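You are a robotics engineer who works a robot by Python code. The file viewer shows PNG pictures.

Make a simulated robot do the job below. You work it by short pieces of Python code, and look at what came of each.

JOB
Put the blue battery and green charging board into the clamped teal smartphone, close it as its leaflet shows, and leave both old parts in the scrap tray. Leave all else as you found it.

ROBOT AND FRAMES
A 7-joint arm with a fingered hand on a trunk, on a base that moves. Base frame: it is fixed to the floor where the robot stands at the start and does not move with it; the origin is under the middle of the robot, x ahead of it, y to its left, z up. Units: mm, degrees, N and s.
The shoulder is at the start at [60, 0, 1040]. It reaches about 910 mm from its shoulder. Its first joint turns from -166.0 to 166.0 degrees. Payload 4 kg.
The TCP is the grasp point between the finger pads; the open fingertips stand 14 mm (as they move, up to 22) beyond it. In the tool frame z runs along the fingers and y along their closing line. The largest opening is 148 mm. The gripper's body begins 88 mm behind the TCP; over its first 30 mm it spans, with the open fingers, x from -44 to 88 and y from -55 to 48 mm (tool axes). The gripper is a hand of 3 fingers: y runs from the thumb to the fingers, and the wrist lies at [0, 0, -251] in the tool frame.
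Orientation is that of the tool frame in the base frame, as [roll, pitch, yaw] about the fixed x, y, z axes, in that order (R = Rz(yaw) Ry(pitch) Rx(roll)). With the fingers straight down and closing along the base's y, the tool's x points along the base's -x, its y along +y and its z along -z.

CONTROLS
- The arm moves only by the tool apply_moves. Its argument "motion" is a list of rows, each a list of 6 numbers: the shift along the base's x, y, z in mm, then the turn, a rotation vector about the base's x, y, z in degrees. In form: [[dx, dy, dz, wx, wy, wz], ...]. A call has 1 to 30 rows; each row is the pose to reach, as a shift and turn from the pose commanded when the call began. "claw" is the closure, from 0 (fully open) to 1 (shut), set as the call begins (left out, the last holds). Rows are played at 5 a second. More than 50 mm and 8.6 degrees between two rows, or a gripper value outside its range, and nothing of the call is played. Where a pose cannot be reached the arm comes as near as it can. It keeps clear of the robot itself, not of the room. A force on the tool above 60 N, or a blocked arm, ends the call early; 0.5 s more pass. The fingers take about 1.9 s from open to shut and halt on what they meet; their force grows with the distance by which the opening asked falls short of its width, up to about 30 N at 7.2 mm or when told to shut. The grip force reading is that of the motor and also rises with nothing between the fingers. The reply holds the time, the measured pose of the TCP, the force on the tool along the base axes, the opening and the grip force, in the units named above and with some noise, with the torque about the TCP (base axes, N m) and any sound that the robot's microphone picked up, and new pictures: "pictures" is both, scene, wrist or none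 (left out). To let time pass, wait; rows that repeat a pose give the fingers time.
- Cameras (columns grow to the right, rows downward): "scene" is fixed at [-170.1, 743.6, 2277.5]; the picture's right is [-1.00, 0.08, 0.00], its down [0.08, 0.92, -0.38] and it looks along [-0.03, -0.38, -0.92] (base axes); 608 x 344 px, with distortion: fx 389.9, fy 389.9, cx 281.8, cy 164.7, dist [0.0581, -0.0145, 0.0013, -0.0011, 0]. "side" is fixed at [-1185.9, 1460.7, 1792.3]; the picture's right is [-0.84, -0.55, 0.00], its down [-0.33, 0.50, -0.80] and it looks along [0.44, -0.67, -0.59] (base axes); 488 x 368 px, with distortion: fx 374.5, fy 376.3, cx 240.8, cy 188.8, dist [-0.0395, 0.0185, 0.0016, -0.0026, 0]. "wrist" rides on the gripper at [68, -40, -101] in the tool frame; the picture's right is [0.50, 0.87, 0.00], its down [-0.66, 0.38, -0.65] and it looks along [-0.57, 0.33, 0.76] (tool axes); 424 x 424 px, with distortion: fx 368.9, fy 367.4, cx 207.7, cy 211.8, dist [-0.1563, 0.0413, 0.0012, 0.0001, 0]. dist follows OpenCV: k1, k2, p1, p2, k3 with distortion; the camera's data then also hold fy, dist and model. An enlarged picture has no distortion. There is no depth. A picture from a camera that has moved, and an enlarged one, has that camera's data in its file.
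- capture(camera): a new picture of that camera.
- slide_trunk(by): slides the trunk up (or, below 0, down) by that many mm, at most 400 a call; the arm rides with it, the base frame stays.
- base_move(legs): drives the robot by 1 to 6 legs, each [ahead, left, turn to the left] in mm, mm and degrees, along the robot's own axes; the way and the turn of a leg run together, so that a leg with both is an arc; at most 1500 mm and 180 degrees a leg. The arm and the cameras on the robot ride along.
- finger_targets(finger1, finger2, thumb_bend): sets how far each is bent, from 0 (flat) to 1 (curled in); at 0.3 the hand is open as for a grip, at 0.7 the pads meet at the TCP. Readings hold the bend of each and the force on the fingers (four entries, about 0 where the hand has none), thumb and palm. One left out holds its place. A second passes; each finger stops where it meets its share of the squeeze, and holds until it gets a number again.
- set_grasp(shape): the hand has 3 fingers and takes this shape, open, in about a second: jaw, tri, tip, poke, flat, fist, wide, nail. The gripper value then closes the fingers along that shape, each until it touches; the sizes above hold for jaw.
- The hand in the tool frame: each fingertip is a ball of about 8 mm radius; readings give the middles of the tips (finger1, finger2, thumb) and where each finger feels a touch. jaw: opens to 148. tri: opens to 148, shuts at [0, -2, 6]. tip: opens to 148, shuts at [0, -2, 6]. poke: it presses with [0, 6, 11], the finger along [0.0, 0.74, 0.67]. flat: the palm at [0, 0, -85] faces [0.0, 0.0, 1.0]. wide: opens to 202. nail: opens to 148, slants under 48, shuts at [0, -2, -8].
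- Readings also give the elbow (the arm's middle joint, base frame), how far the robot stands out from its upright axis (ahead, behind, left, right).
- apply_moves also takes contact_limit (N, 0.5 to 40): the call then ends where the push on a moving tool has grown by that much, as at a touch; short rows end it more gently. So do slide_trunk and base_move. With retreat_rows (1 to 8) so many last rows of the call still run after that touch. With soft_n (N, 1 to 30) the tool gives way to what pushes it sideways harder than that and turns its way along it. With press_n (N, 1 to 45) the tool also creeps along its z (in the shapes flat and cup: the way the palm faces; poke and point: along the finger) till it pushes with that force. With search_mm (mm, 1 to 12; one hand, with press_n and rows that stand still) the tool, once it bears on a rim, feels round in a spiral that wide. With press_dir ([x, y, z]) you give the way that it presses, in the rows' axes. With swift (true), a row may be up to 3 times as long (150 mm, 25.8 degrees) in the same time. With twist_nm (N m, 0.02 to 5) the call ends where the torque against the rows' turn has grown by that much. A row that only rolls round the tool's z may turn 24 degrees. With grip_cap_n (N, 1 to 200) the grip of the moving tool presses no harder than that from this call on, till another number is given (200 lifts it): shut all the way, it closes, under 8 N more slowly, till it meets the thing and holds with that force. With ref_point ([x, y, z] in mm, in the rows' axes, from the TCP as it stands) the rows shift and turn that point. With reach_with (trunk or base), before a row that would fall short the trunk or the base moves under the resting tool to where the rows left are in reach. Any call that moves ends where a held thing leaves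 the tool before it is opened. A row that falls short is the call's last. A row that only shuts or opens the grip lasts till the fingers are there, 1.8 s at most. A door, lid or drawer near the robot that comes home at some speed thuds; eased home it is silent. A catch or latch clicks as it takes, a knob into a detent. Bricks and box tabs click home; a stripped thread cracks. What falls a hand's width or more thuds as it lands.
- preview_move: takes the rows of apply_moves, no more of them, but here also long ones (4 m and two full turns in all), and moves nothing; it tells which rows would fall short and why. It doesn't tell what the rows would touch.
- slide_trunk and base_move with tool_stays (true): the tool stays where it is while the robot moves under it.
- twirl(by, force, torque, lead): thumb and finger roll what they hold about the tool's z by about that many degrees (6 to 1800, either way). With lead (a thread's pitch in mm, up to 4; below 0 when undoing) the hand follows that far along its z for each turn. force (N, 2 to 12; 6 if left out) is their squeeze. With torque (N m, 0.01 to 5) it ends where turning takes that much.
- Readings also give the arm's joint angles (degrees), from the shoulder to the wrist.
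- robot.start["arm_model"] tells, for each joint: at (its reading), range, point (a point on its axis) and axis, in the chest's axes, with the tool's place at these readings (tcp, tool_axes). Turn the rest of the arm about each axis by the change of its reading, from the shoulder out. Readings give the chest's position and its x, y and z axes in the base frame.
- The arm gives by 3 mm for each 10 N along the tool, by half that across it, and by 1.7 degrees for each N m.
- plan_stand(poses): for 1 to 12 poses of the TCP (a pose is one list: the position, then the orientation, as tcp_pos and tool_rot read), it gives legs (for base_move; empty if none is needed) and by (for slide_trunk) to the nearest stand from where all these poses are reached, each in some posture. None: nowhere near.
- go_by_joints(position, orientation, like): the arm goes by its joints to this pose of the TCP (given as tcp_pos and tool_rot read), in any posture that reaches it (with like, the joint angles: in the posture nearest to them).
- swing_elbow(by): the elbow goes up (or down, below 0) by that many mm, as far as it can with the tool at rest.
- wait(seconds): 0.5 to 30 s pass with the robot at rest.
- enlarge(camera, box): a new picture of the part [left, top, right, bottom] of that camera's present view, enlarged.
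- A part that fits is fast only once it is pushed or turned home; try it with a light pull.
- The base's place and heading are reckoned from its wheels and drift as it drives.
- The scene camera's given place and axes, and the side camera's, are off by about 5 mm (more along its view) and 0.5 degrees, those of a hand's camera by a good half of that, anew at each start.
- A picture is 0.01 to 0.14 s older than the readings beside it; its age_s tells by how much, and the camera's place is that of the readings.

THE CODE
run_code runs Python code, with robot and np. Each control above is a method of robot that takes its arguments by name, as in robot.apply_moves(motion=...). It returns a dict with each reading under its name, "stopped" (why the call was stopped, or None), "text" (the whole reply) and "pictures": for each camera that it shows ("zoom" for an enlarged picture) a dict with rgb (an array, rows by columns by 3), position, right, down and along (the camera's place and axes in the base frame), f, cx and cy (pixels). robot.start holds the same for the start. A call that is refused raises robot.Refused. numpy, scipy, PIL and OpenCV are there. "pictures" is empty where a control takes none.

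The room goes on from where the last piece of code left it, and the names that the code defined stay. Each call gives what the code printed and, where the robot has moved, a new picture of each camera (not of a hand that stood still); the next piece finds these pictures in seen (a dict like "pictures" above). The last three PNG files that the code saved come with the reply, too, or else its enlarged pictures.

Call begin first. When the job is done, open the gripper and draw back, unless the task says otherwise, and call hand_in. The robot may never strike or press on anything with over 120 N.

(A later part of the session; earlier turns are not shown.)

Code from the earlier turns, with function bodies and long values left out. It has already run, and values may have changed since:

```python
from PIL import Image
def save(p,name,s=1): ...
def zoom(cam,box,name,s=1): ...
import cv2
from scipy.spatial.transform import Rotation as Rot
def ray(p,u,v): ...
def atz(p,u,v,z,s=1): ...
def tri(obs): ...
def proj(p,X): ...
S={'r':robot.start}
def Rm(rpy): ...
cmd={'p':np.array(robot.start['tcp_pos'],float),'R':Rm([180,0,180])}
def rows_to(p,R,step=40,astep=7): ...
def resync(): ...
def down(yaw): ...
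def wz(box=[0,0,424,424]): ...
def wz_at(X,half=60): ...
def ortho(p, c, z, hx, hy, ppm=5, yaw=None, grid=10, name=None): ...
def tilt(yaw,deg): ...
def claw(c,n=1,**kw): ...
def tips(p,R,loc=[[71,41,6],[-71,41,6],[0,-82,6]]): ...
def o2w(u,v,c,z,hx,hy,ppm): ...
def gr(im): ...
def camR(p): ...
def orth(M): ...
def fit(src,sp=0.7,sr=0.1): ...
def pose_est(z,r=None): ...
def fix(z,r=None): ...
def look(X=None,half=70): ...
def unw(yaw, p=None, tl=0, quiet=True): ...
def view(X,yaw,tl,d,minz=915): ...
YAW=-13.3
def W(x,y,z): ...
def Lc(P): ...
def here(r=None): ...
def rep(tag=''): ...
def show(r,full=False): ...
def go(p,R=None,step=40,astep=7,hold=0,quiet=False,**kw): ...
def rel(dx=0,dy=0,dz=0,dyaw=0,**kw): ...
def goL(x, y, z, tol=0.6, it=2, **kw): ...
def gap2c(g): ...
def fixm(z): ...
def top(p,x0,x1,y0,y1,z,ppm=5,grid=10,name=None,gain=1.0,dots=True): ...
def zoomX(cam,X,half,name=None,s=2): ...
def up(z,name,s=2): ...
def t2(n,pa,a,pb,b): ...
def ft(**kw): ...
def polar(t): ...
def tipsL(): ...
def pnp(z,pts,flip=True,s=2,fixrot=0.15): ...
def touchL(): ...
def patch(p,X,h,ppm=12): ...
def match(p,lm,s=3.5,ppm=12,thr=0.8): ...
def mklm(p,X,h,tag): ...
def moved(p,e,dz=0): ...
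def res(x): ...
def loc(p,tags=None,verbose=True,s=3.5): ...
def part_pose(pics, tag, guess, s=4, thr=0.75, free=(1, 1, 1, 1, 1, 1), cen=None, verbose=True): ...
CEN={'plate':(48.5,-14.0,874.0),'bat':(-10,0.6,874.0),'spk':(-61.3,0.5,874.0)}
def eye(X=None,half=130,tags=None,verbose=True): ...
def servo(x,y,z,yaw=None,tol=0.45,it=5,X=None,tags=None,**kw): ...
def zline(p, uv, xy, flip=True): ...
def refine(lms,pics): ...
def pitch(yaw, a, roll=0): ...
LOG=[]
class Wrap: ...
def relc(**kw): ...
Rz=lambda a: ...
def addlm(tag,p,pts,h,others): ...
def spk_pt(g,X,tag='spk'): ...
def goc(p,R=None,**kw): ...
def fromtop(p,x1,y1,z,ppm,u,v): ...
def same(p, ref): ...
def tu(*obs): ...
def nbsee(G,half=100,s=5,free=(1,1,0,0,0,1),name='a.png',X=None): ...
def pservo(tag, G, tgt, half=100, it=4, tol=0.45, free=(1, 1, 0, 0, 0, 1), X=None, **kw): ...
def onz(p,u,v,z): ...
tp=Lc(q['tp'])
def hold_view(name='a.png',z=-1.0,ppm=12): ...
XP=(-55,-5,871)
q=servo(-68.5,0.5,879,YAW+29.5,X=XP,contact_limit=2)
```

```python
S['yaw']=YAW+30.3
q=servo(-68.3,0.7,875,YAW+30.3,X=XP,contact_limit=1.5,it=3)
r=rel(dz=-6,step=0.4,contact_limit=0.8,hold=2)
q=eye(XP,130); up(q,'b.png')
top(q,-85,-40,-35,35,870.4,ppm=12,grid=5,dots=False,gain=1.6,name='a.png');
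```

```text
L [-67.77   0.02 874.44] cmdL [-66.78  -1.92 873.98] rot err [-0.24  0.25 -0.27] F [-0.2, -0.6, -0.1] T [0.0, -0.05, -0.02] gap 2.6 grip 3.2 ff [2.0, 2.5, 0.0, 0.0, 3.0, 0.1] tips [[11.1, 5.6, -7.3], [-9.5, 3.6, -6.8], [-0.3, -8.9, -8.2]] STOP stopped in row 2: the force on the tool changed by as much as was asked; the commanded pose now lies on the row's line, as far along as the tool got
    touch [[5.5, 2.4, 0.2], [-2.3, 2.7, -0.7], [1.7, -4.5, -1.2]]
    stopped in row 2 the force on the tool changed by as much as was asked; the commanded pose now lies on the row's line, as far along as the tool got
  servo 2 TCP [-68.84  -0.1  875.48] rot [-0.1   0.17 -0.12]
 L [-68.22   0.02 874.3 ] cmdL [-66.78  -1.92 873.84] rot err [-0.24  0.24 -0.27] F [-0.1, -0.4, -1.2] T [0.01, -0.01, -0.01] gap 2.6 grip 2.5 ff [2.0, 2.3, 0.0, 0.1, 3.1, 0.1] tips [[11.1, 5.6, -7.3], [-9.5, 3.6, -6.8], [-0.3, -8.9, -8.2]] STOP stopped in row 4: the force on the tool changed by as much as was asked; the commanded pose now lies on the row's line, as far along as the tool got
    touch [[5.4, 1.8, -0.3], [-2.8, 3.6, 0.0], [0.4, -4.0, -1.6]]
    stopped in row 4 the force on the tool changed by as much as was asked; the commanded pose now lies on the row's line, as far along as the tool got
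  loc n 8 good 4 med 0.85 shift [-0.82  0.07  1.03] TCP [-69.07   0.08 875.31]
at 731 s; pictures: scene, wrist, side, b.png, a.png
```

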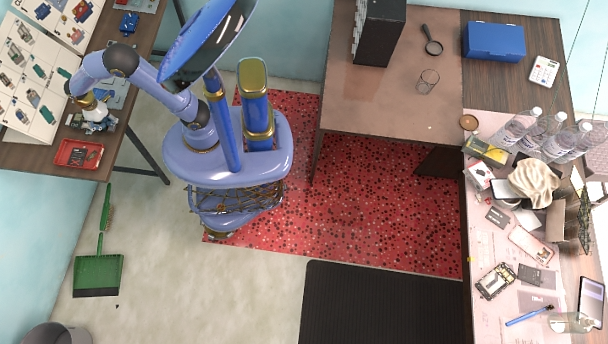

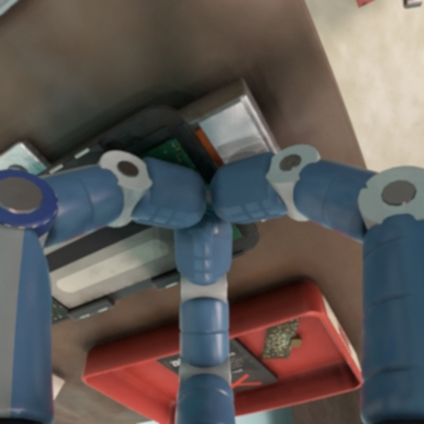

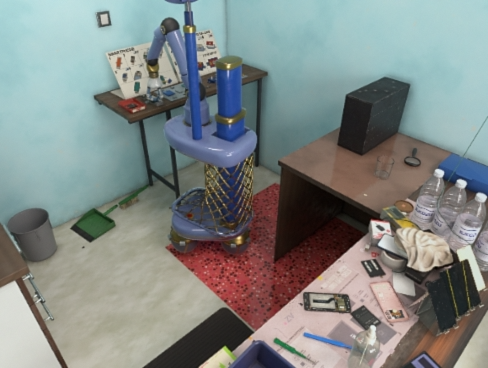

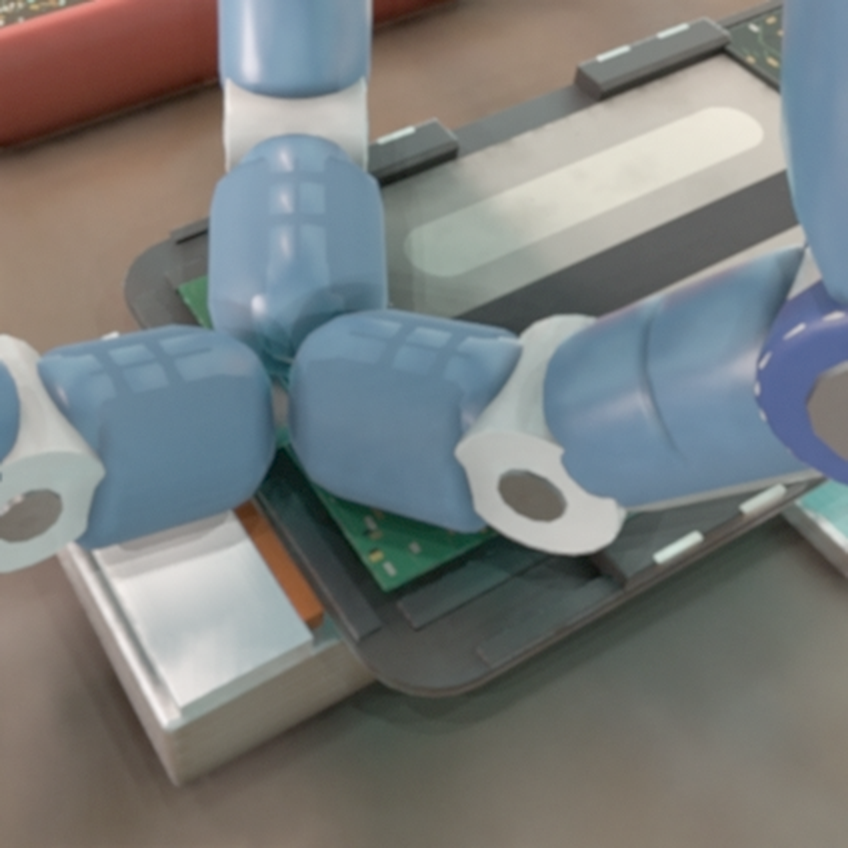

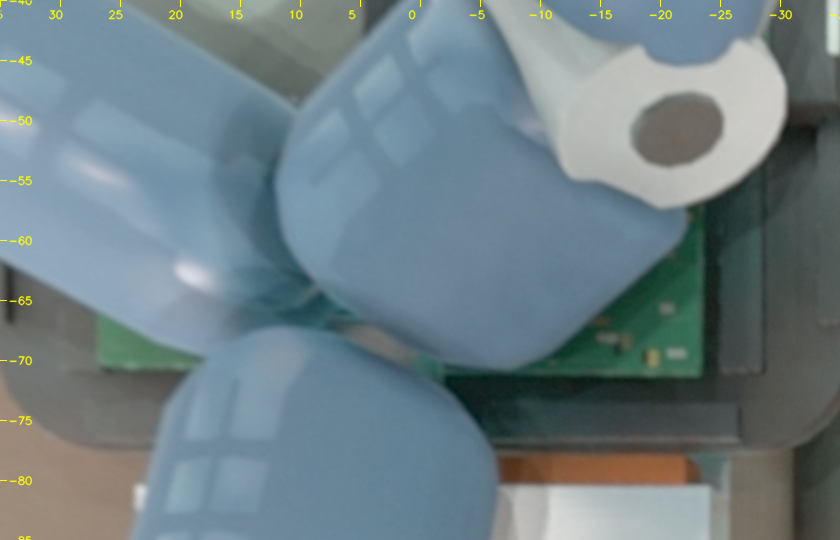

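```python
r=rel(dy=0.8,dx=0.2,hold=2,quiet=True)
r=rel(dz=-5,step=0.4,contact_limit=1.6,hold=2)
r=robot.wait(seconds=1); S['r']=r; print(r['contact_force'],r.get('mean force'))
q=eye(XP,130); up(q,'b.png')
top(q,-85,-40,-35,35,870.4,ppm=12,grid=5,dots=False,gain=1.6,name='a.png');
```

```text
L [-67.65   0.21 872.89] cmdL [-66.58  -1.12 871.03] rot err [-0.27  0.27 -0.26] F [-2.3, -1.0, 0.9] T [0.01, -0.02, 0.01] gap 2.3 grip 2.9 ff [3.7, 1.6, 0.0, 0.0, 3.4, 0.1] tips [[11.1, 5.6, -7.3], [-9.5, 3.6, -6.8], [-0.3, -8.9, -8.2]] STOP stopped in row 6: the force on the tool changed by as much as was asked; the commanded pose now lies on the row's line, as far along as the tool got
    touch [[5.7, 3.5, 0.1], [-2.9, 2.4, 0.1], [1.0, -4.7, -1.2]]
    heard snap
    stopped in row 6 the force on the tool changed by as much as was asked; the commanded pose now lies on the row's line, as far along as the tool got
[-1.9, -1.3, 0.8] [-3.06, -1.45, 0.88]
  loc n 9 good 6 med 0.87 shift [-0.52  0.48  0.37] TCP [-68.19   0.64 873.22]
at 734 s; pictures: scene, wrist, side, b.png, a.png
```

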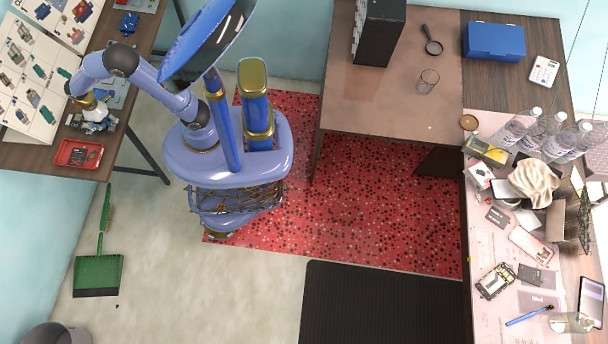

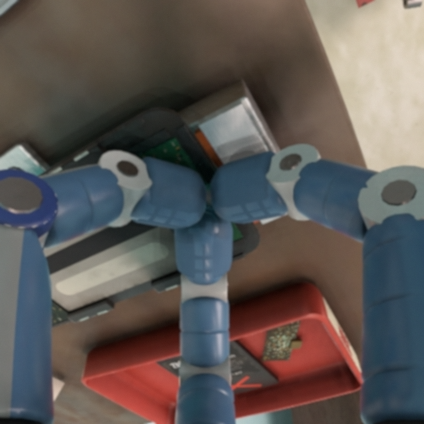

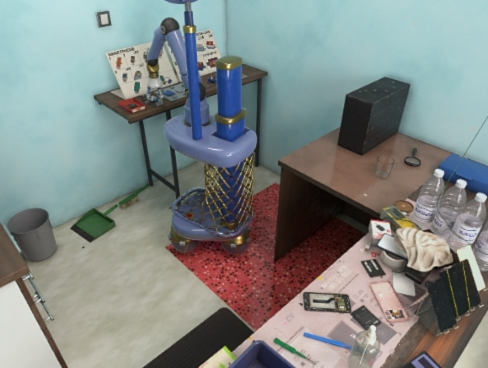

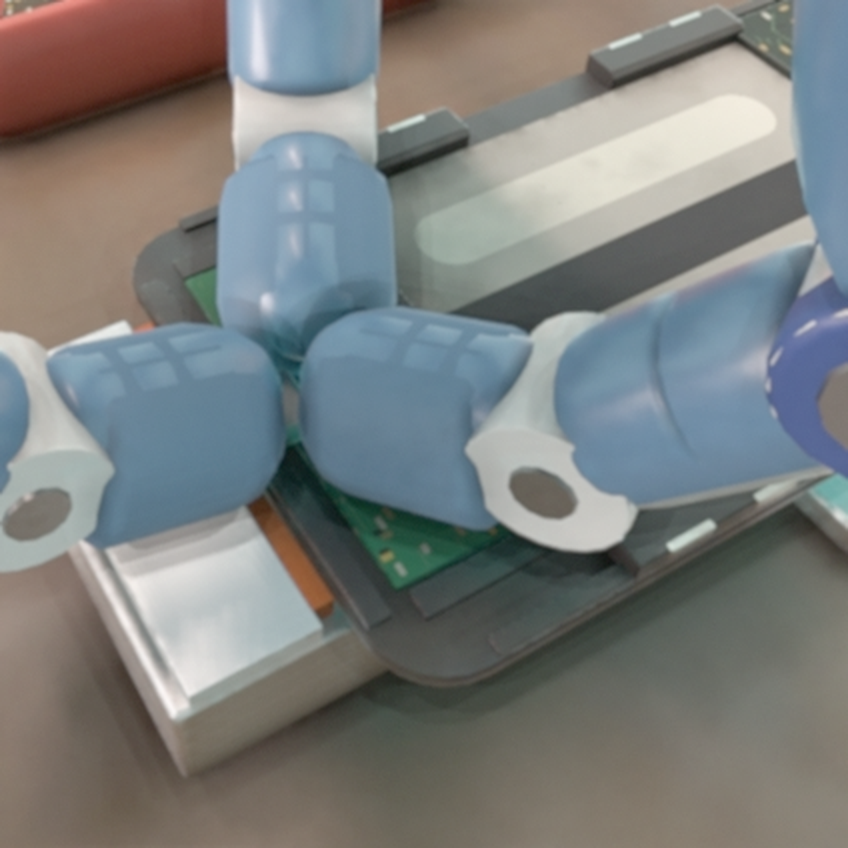

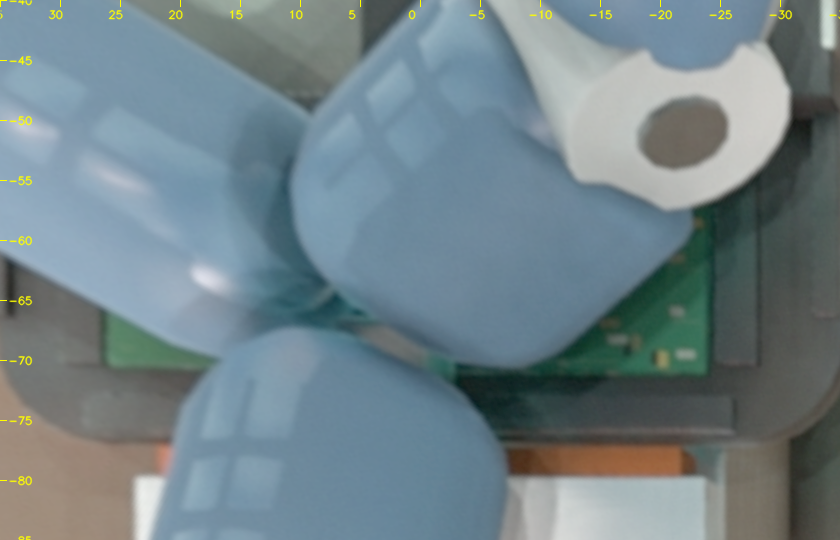

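```python
r=claw(gap2c(18),n=4); rep()
r=rel(dz=22,step=3,hold=2,quiet=True)
r=claw(gap2c(46),n=3)
q1=eye((-50,0,871),140); up(q1,'b.png')
top(q1,-85,-40,-35,35,870.4,ppm=12,grid=5,dots=False,gain=1.6,name='a.png');
G=np.array([-62-80.25,0.7+270.6,16.4,0,0,0])
g=part_pose([q1],'nb',G); print(np.array(CEN['nb'])+g[:3])
```

```text
L [-67.81   0.1  872.61] cmdL [-66.58  -1.12 871.03] rot err [-0.31  0.28 -0.27] F [-0.86, -0.12, 0.09] T [0.03, -0.01, -0.02] gap 18.1 grip 0.0 ff [0.0, 0.0, 0.0, 0.1, 0.0, 0.1] tips [[15.0, 7.4, -7.8], [-14.5, 7.9, -7.6], [-0.3, -16.5, -8.3]] 
  loc n 20 good 19 med 0.13 shift [-0.02  0.2   0.41] TCP [-68.31   1.31 895.43]
  part nb n 7 good 7 med 0.09 off [-142.18  271.35   16.82] rot [ 0.11  0.52 -0.48] sd [0.47 0.63 1.23 1.15 1.35 0.44]
[-61.93   0.75 870.82]
at 739 s; pictures: scene, wrist, side, b.png, a.png
```

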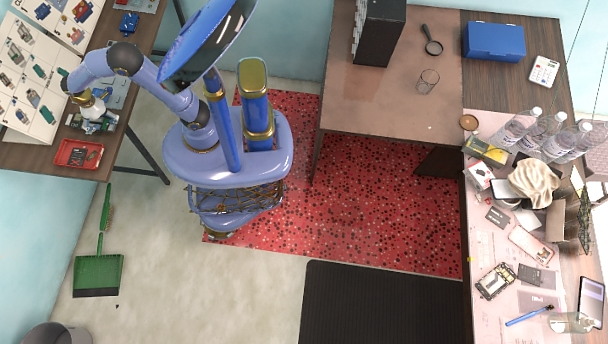

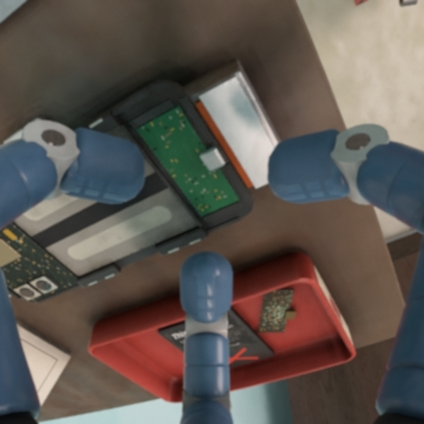

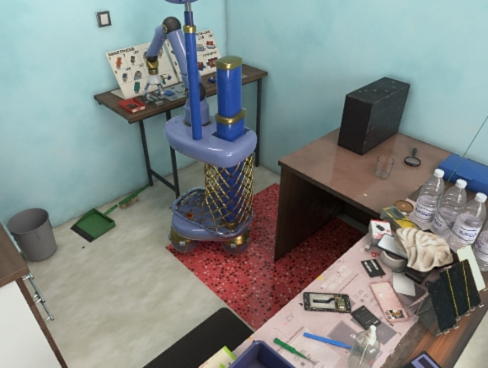

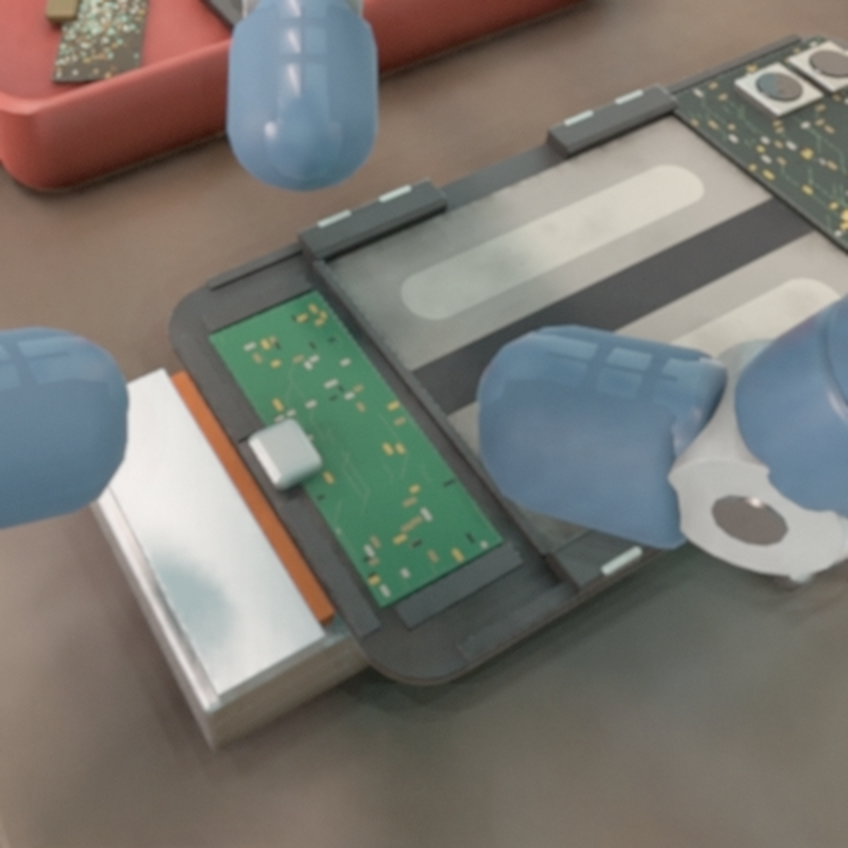

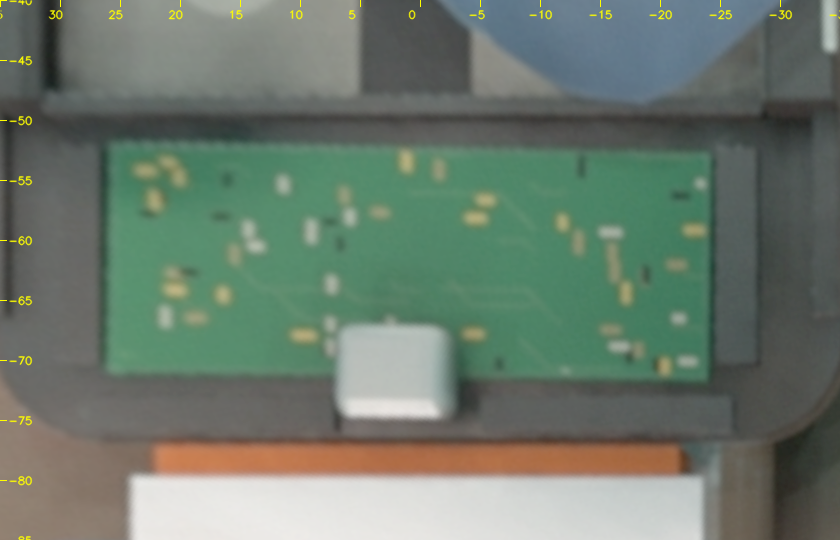

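```python
r=claw(gap2c(26),n=3); print(polar(S['r']['fingertips']))
q=servo(-72,0.7,877,YAW+30,X=XP,it=2,tol=0.7)
r=rel(dz=-9,step=0.5,contact_limit=2,hold=1); print(touchL())
r=rel(dz=-1.5,step=0.3,contact_limit=5,hold=3); print(touchL())
q=eye(XP,130)
r=rel(dz=25,step=3,hold=2,quiet=True)
r=claw(gap2c(46),n=3)
q2=eye((-50,0,871),140); up(q2,'b.png')
top(q2,-85,-40,-35,35,870.4,ppm=12,grid=5,dots=False,gain=1.6,name='a.png');
g=part_pose([q2],'nb',G,free=(1,1,0,0,0,1)); print(np.array(CEN['nb'])+g[:3])
g=part_pose([q1],'nb',G,free=(1,1,0,0,0,1)); print(np.array(CEN['nb'])+g[:3])
print(LOG[-12:])
```

```text
[(20.0, -9.2), (18.7, -9.2), (21.1, -9.7)]
  servo 2 TCP [-71.73  -0.24 876.93] rot [ 0.02 -0.2   0.17]
 L [-70.36  -0.24 871.62] cmdL [-69.33  -1.67 869.3 ] rot err [-0.4   0.19  0.08] F [-0.1, -0.7, 0.6] T [0.01, -0.04, 0.03] gap 26.2 grip 0.0 ff [0.0, 0.3, 0.0, 0.0, 0.9, 0.1] tips [[18.3, 9.6, -8.5], [-18.9, 10.2, -8.1], [0.3, -21.0, -7.8]] STOP stopped in row 16: the force on the tool changed by as much as was asked; the commanded pose now lies on the row's line, as far along as the tool got
    touch [None, [-16.0, 11.5, -1.0], [0.2, -20.7, -1.1]]
    stopped in row 16 the force on the tool changed by as much as was asked; the commanded pose now lies on the row's line, as far along as the tool got
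[None, [-62.3, 17.8, 872.7], [-60.1, -18.2, 872.8]]
 L [-69.63   0.04 870.04] cmdL [-69.33  -1.67 867.8 ] rot err [-0.46  0.16  0.08] F [-0.81, -0.28, 4.92] T [-0.04, -0.03, 0.01] gap 25.9 grip 0.0 ff [0.1, 1.9, 0.1, 0.0, 3.1, 0.0] tips [[18.3, 9.6, -8.5], [-17.9, 11.4, -9.1], [-0.9, -19.6, -8.2]] 
    touch [None, [-15.1, 10.1, -1.4], [1.1, -18.2, -1.5]]
[None, [-61.7, 16.4, 871.5], [-61.4, -16.2, 871.6]]
  loc n 8 good 8 med 0.34 shift [-0.04  0.32  0.96] TCP [-69.68   0.32 870.97]
  loc n 19 good 19 med 0.12 shift [-0.16  0.68  0.61] TCP [-71.07   0.77 894.04]
  part nb n 7 good 7 med 0.2 off [-142.11  271.47   16.4 ] rot [ 0.   0.  -0.4] sd [0.05 0.05 0.01 0.01 0.01 0.17]
[-61.86   0.87 870.4 ]
  part nb n 7 good 7 med 0.18 off [-142.03  271.54   16.4 ] rot [ 0.    0.   -0.47] sd [0.05 0.05 0.01 0.01 0.01 0.18]
[-61.78   0.94 870.4 ]
[('apply_moves', {}, "time_s: 428.5\ntcp_pos: [515.8, -95.9, 887.9]\ntool_rot: [178.4, 3.2, 136.6]\ncontact_force: [0.2, -0.2, -0.7]\nwrist_torque: [0.0, 0.05, -0.01]\nfinger_gap: 61.5\ngrip_force: 0.0\nshape: nail\nbend: [0.55, 0.55, 0.47]\nfinger forces: [0.0, 0.1, 0.0, 0.0, 0.0, 0.1]\nfingertips: [[32.8, 18.9, 0.1], [-33.2, 19.0, 0.1], [-0.5, -38.4, 0.5]]\njoint angles: [-10.7, 29.1, -28.7, 104.7, 18.5, 47.1, -73.5]\nelbow: [249.4, 17.7, 1315.9]\njoints allow a turn about the tool's z of: [280.0, -160.0]\ntrunk travel left (down, up): [-474.0, 116.0]\nrobot x, y, heading: [-1.5, 2.0, -0.0]\nstands out: [592.0, 285.0, 303.0, 261.0]\nchest position: [0.3, 0.1, 1038.7]\nchest axes: [[1.0, 0.0, -0.0001], [0.0, 1.0, 0.0], [0.0001, 0.0, 1.0]]\nstopped in row 3: the held thing left the tool; the commanded pose is now the measured one"), ('apply_moves', {'claw': 0.0}, "time_s: 430.7\ntcp_pos: [515.7, -95.9, 887.9]\ntool_rot: [178.4, 3.2, 136.6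]\ncontact_force: [-0.1, -0.5, 0.0]\nmean force: [0.06, 0.04, 0.07]\nwrist_torque: [-0.03, -0.02, 0.02]\nfinger_gap: 148.1\ngrip_force: 0.0\nshape: nail\nbend: [0.3, 0.3, 0.3]\nfinger forces: [0.1, 0.0, 0.0, 0.1, 0.0, 0.1]\nfingertips: [[71.0, 40.4, 6.8], [-71.3, 40.5, 5.6], [0.0, -81.4, 5.7]]\njoint angles: [-10.7, 29.1, -28.7, 104.7, 18.5, 47.1, -73.5]\nelbow: [249.4, 17.7, 1315.9]\njoints allow a turn about the tool's z of: [280.0, -160.0]\ntrunk travel left (down, up): [-474.0, 116.0]\nrobot x, y, heading: [-1.5, 2.0, -0.0]\nstands out: [607.0, 285.0, 303.0, 261.0]\nchest position: [0.3, 0.1, 1038.7]\nchest axes: [[1.0, 0.0, -0.0001], [0.0, 1.0, -0.0001], [0.0001, 0.0001, 1.0]]"), ('apply_moves', {}, "time_s: 432.4\ntcp_pos: [463.8, -90.1, 979.6]\ntool_rot: [-167.3, -21.3, 134.4]\ncontact_force: [1.0, 0.1, 0.5]\nmean force: [-0.22, 0.02, 0.6]\nwrist_torque: [-0.03, 0.01, 0.0]\nfinger_gap: 148.1\ngrip_force: 0.1\nshape: nail\nbend: [0.3, 0.3, 0.3]\nfinger forces: [0.1, 0.1, 0.1, 0.0, 0.1, 0.2]\nfingertips: [[71.0, 40.4, 6.8], [-71.3, 40.5, 5.6], [0.0, -81.4, 5.7]]\njoint angles: [-6.1, 34.6, -28.6, 82.0, 12.4, 92.0, -70.7]\nelbow: [277.0, 6.2, 1299.3]\njoints allow a turn about the tool's z of: [270.0, -110.0]\ntrunk travel left (down, up): [-474.0, 116.0]\nrobot x, y, heading: [-1.5, 2.0, -0.0]\nstands out: [627.0, 285.0, 303.0, 261.0]\nchest position: [0.3, 0.0, 1038.7]\nchest axes: [[1.0, 0.0, -0.0001], [0.0, 1.0, 0.0], [0.0001, 0.0, 1.0]]")]
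at 751 s; pictures: scene, wrist, side, b.png, a.png
```

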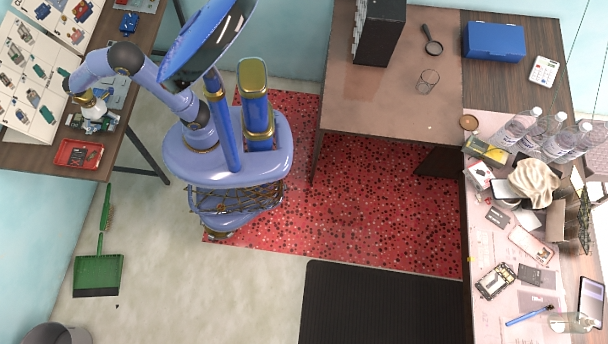

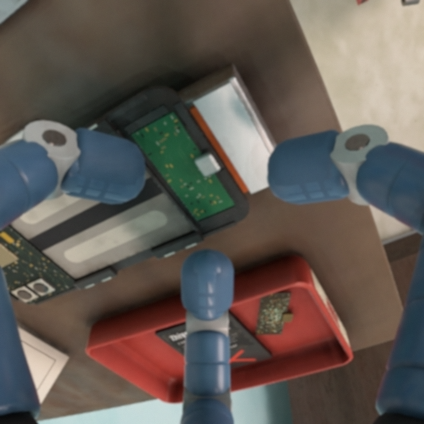

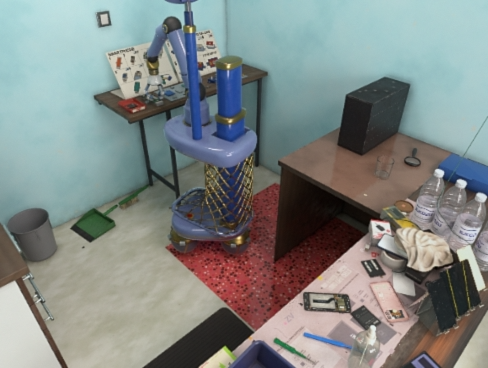

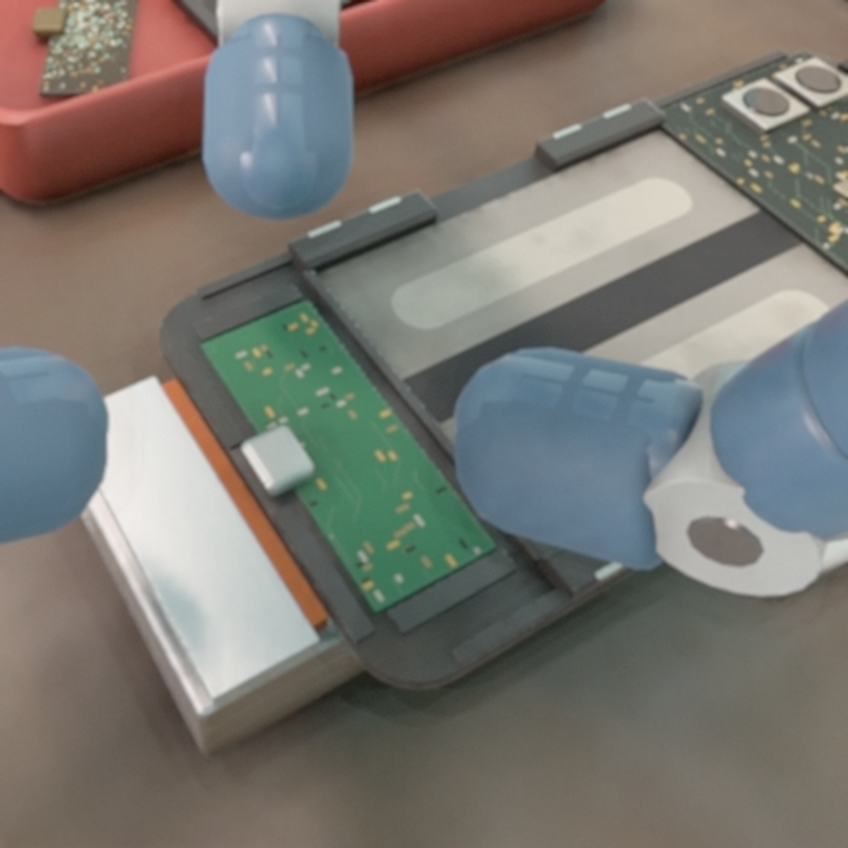

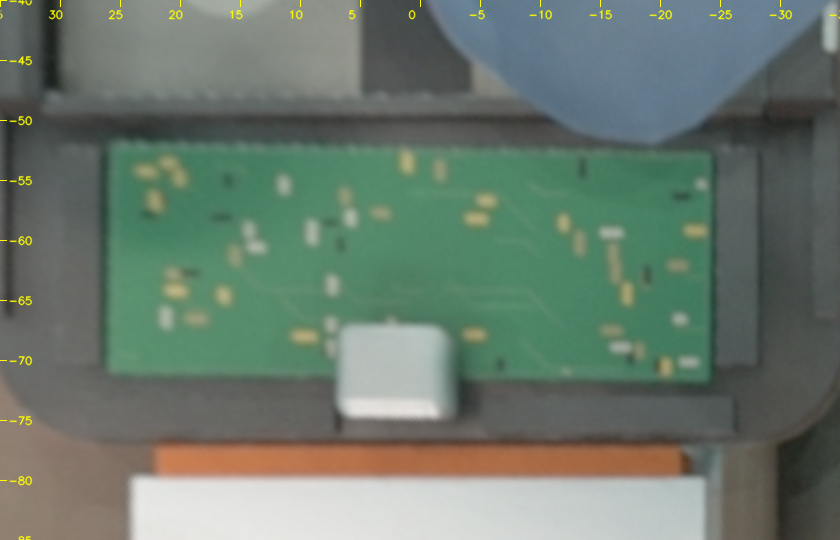

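```python
claw(gap2c(35),n=1)
r=rel(dz=15,quiet=True)
r=unw(YAW,W(-60,-413,905))
r=go(W(-60,-413,880),step=8,hold=2,quiet=True)
print(CEN, polar(S['r']['fingertips']))
GS=np.array([1.0,-392.8,-20.6,0,0,-.5])
q=look(W(-60,-395,853),100); up(q,'a.png')
g=part_pose([q],'spk',GS,free=(1,1,0,0,0,1)); print(Lc(q['tp']))
top(q,-85,-35,-430,-355,853.4,ppm=10,grid=5,dots=False,gain=1.6,name='b.png');
```

```text
{'plate': (48.5, -14.0, 874.0), 'bat': (-10, 0.6, 874.0), 'spk': (-61.3, 0.5, 874.0), 'nb': (80.25, -270.6, 854.0)} [(24.5, -8.3), (25.0, -8.2), (26.2, -8.4)]
  part spk n 6 good 6 med 0.32 off [   0.08 -391.47  -20.6 ] rot [-0.   0.   0.1] sd [0.06 0.05 0.01 0.01 0.01 0.23]
[ -61.05 -409.03  882.54]
at 757 s; pictures: scene, wrist, side, a.png, b.png
```

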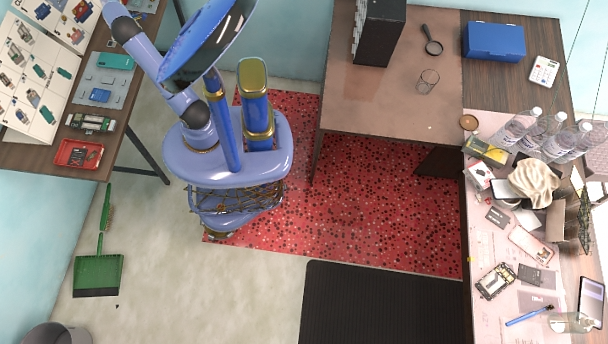

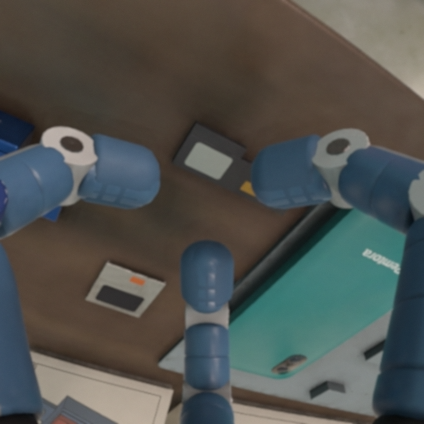

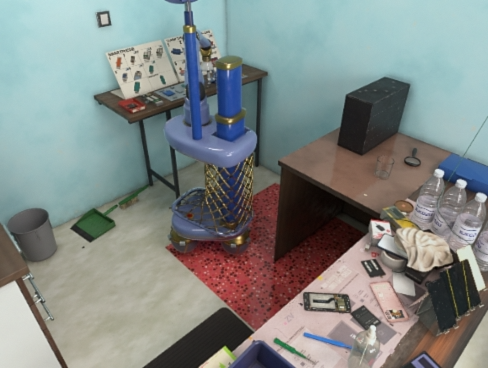

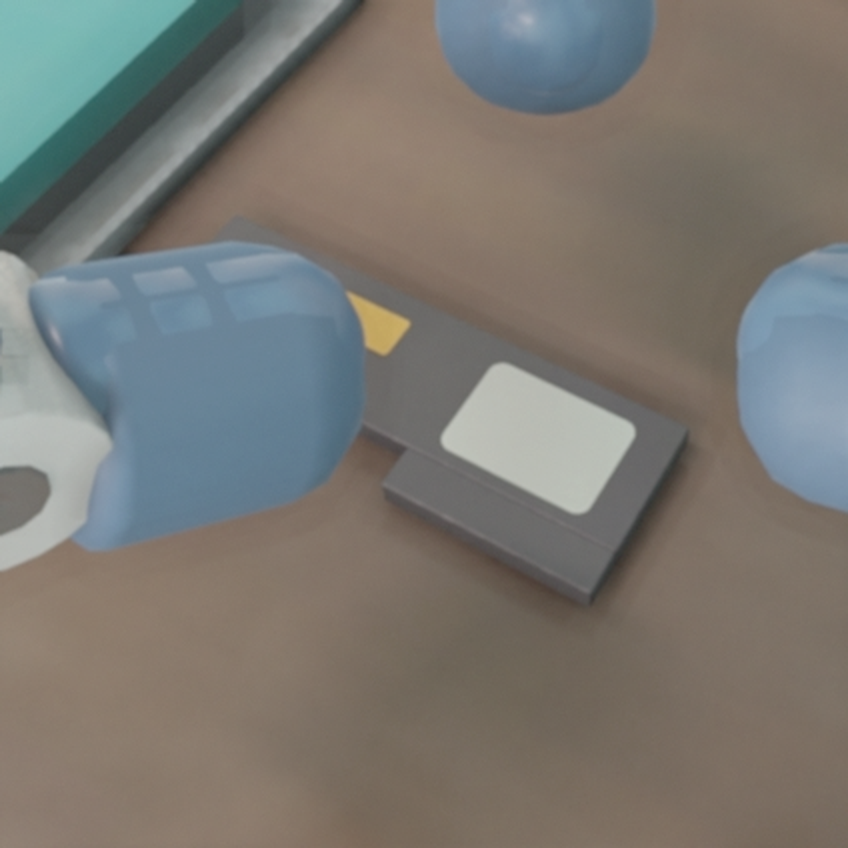

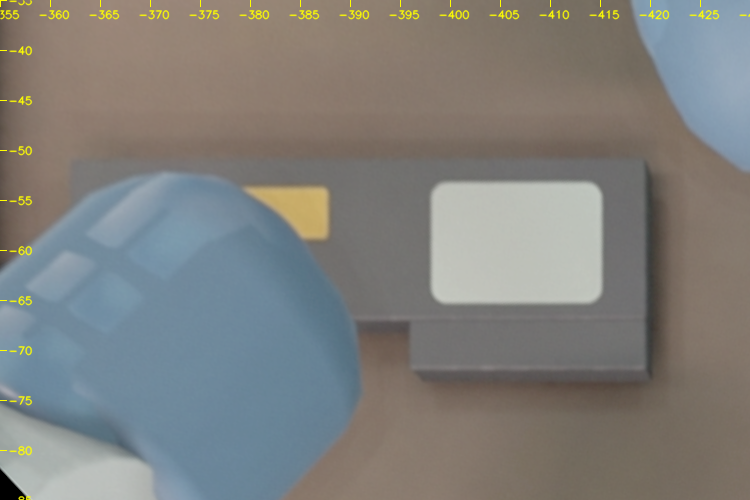

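```python
GS=g
g,q=pservo('spk',GS,(0,-21.5,9),contact_limit=3,tol=0.5)
r=rel(dz=-5,step=1,hold=2,quiet=True,contact_limit=2)
g,q=pservo('spk',GS,(0,-21.5,3),contact_limit=3,tol=0.5,it=2)
r=rel(dz=-9,step=0.5,contact_limit=1.5,hold=2); print(touchL())
q=look(W(-61,-400,853),100); up(q,'a.png'); g=part_pose([q],'spk',GS,free=(1,1,0,0,0,1)); print(Lc(q['tp']))
```

```text
pservo 3 err [ 0.33 -0.14 -0.29] g [   0.18 -392.27  -20.6    -0.      0.      0.29] TCP [ -61.45 -413.12  862.69]
  pservo 2 err [-0.23  0.15  0.25] g [  -0.51 -392.89  -20.6    -0.      0.      0.24] TCP [ -61.58 -414.04  856.15]
 L [ -60.81 -414.18  850.28] cmdL [ -60.29 -416.59  849.7 ] rot err [-0.18  0.58 -0.02] F [0.9, 0.3, 0.7] T [0.01, 0.03, -0.01] gap 34.3 grip 0.0 ff [0.3, 0.1, 0.1, 0.0, 0.3, 0.1] tips [[21.2, 12.2, -8.3], [-21.5, 12.8, -8.2], [0.0, -26.2, -8.4]] STOP stopped in row 16: the force on the tool changed by as much as was asked; the commanded pose now lies on the row's line, as far along as the tool got
    stopped in row 16 the force on the tool changed by as much as was asked; the commanded pose now lies on the row's line, as far along as the tool got
None
  part spk n 9 good 4 med 1.08 off [   0.76 -392.58  -20.6 ] rot [-0.    0.    0.19] sd [0.04 0.05 0.01 0.01 0.01 0.15]
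[ -60.81 -414.18  850.28]
at 768 s; pictures: scene, wrist, side, a.png
```

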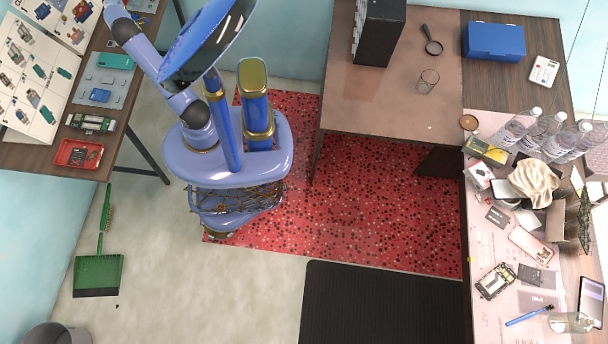

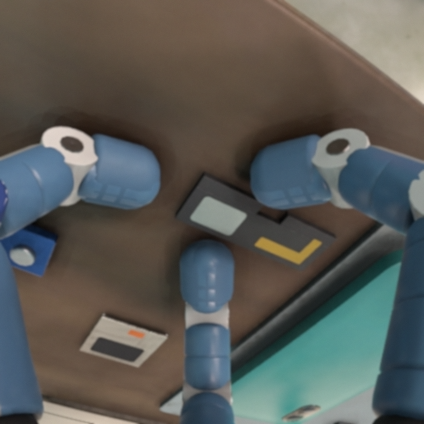

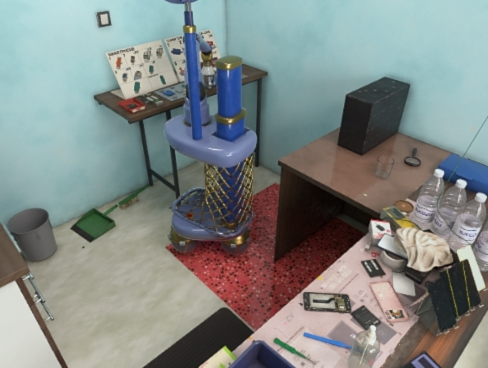

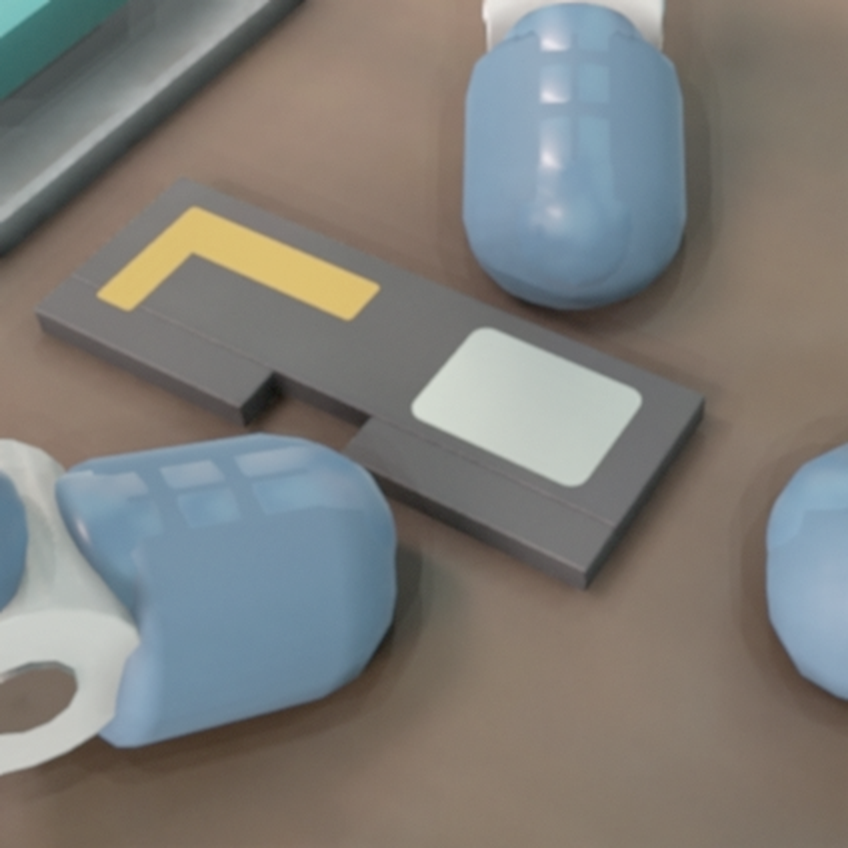

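```python
r=rel(dz=1.9,step=1,hold=2)
def relpose(tag,G,X,half=100,free=(1,1,1,1,1,1),name=None):
    q=look(W(*X),half); g=part_pose([q],tag,G,free=free)
    if name: up(q,name)
    if g is not None: print('   part centre - TCP',np.array(CEN[tag])+g[:3]-Lc(q['tp']))
    return g,q
g,q=relpose('spk',GS,(-61,-400,853),free=(1,1,1,0,0,1))
r=claw(1,n=3,grip_cap_n=3); r=robot.wait(seconds=1); S['r']=r; rep()
g,q=relpose('spk',GS,(-61,-400,853),free=(1,1,1,0,0,1),name='a.png')
r=relc(dz=6,step=1,hold=2)
g,q=relpose('spk',g+[0,0,6,0,0,0],(-61,-400,859),name='b.png')
```

```text
L [ -61.62 -413.82  851.84] cmdL [ -60.29 -416.59  851.6 ] rot err [-0.17  0.56  0.04] F [0.11, 0.14, -0.06] T [0.0, 0.02, -0.02] gap 34.7 grip 0.0 ff [0.0, 0.0, 0.0, 0.1, 0.0, 0.0] tips [[22.3, 12.8, -7.7], [-21.5, 12.8, -8.2], [0.1, -25.6, -8.9]] 
  part spk n 9 good 9 med 0.08 off [   0.65 -391.63  -22.16] rot [-0.    0.    0.12] sd [0.08 0.07 0.12 0.01 0.01 0.07]
   part centre - TCP [ 0.96 22.69 -0.  ]
 L [ -61.62 -413.82  851.75] cmdL [ -60.29 -416.59  851.6 ] rot err [-0.17  0.56  0.05] F [0.36, 0.01, 0.12] T [0.02, -0.02, -0.02] gap 12.2 grip 3.6 ff [2.6, 2.8, 0.0, 0.0, 1.6, 0.0] tips [[16.4, 9.2, -7.7], [-18.5, 9.3, -7.8], [0.5, -6.8, -8.3]] 
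    touch [[9.5, 10.2, -0.8], [-10.9, 10.6, -0.7], [0.2, -2.0, -2.5]]
  part spk n 8 good 6 med 0.33 off [   0.96 -386.36  -22.46] rot [-0.    0.    0.68] sd [0.17 0.16 0.24 0.01 0.01 0.12]
   part centre - TCP [ 1.27 27.96 -0.21]
 L [ -61.06 -414.91  857.03] cmdL [ -60.29 -416.59  857.6 ] rot err [-0.17  0.59  0.  ] F [-0.39, 0.4, 0.54] T [0.0, 0.01, -0.03] gap 12.1 grip 3.1 ff [2.5, 2.8, 0.0, 0.0, 1.6, 0.0] tips [[16.4, 9.2, -7.7], [-18.5, 9.3, -7.8], [0.5, -6.8, -8.3]] 
    touch [[9.5, 11.1, -0.9], [-10.9, 11.5, -1.7], [-0.5, -2.0, -2.5]]
  part spk n 8 good 6 med 0.08 off [   1.07 -387.77  -16.61] rot [-0.77  0.29  0.22] sd [0.27 0.23 0.38 0.34 0.35 0.26]
   part centre - TCP [ 0.83 27.64  0.35]
at 774 s; pictures: scene, wrist, side, a.png, b.png
```

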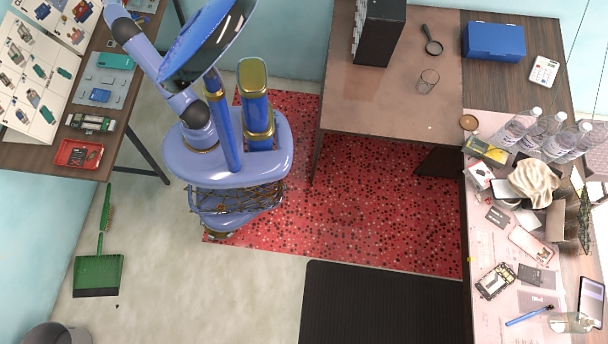

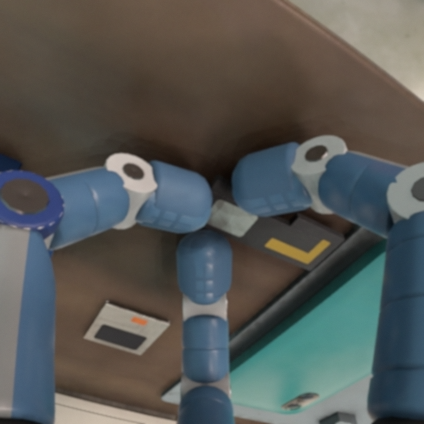

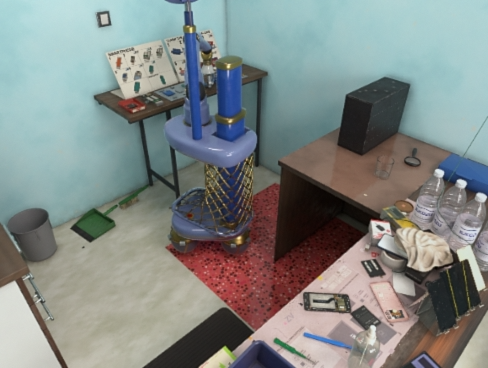

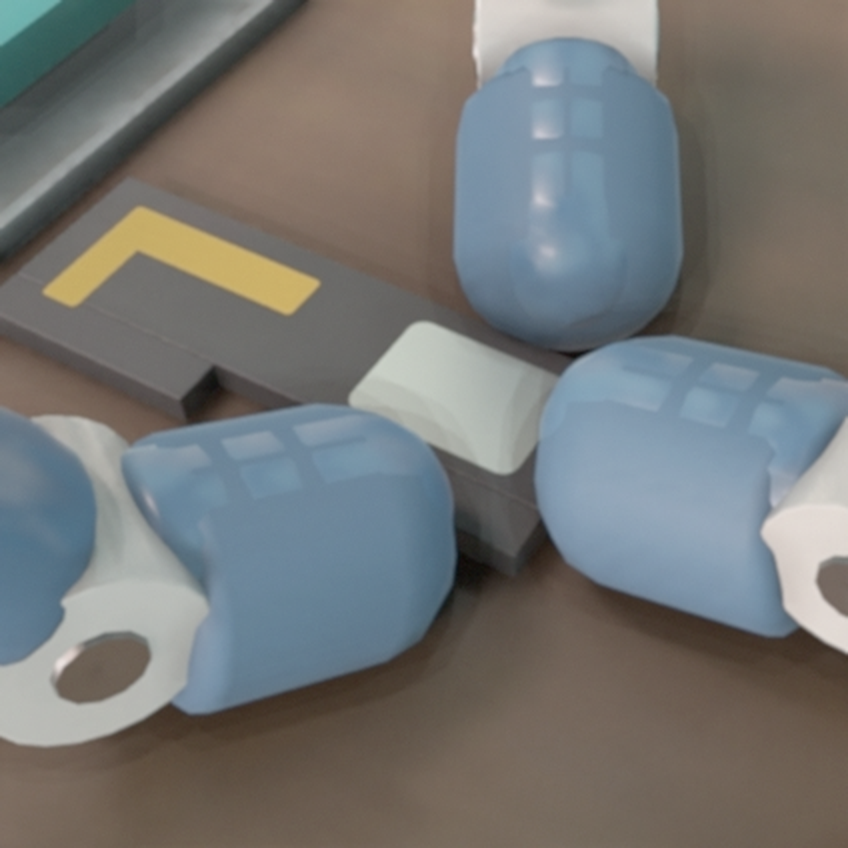

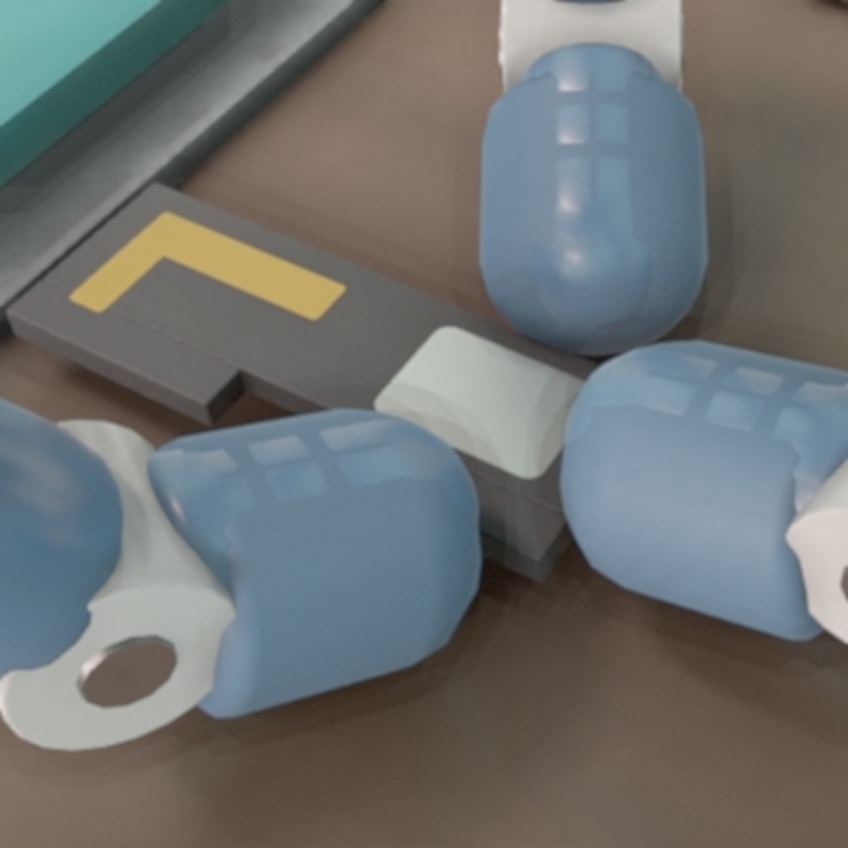

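```python
r=relc(dz=45,step=5,hold=0,quiet=True)
r=goc(W(-61.5,-29,900),step=15,hold=2,quiet=True)
r=goc(W(-61.5,-29,884),step=3,hold=2)
def both(tag,G,Xl,Xp,half=100,hl=170,free=(1,1,1,1,1,1),name='a.png',tags=None):
    # localise the camera on the phone, then the part with the same correction
    a=look(W(*Xl),hl); b=loc(a,tags); p=look(W(*Xp),half)
    Ra,Rb=camR(a),camR(b); dR=Rb@Ra.T
    # keep the very same camera pose as in the wide picture
    p2=dict(p); M=camR(b)@camR(wzraw).T if False else None
    d=b['position']-a['position']; p2['position']=p['position']+d
    for k in('right','down','along'): p2[k]=dR@p[k]
    p2['tp']=p['tp']+(b['tp']-a['tp']); p2['tR']=Rot.from_matrix(orth(dR))*p['tR']
    g=part_pose([p2],tag,G,free=free)
    if name: up(p2,name)
    return g,p2
q=eye((-35,-5,872),170); up(q,'a.png')
g=part_pose([q],'spk',[0,0,Lc(q['tp'])[2]+.35-874,0,0,0]); print(np.array(CEN['spk'])+g[:3]-Lc(q['tp']))
```

```text
L [-62.77 -25.61 884.76] cmdL [-61.5 -29.  884. ] rot err [ 0.1   0.48 -0.  ] F [0.13, -0.46, 0.26] T [0.03, 0.01, 0.01] gap 10.5 grip 3.0 ff [3.7, 4.0, 0.0, 0.0, 1.2, 0.0] tips [[16.3, 9.2, -8.3], [-17.5, 8.6, -7.8], [0.5, -6.8, -8.3]] 
    touch [[9.7, 10.6, -0.6], [-10.6, 10.8, -0.2], [0.6, -0.5, -0.8]]
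  loc n 16 good 13 med 0.29 shift [-1.14 -0.27  0.46] TCP [-63.86 -25.88 885.26]
  part spk n 8 good 8 med 0.19 off [-1.15  1.79 10.38] rot [-1.6   1.39  0.49] sd [0.92 0.77 1.3  0.9  0.77 0.58]
[ 1.41 28.16 -0.88]
at 783 s; pictures: scene, wrist, side, a.png
```

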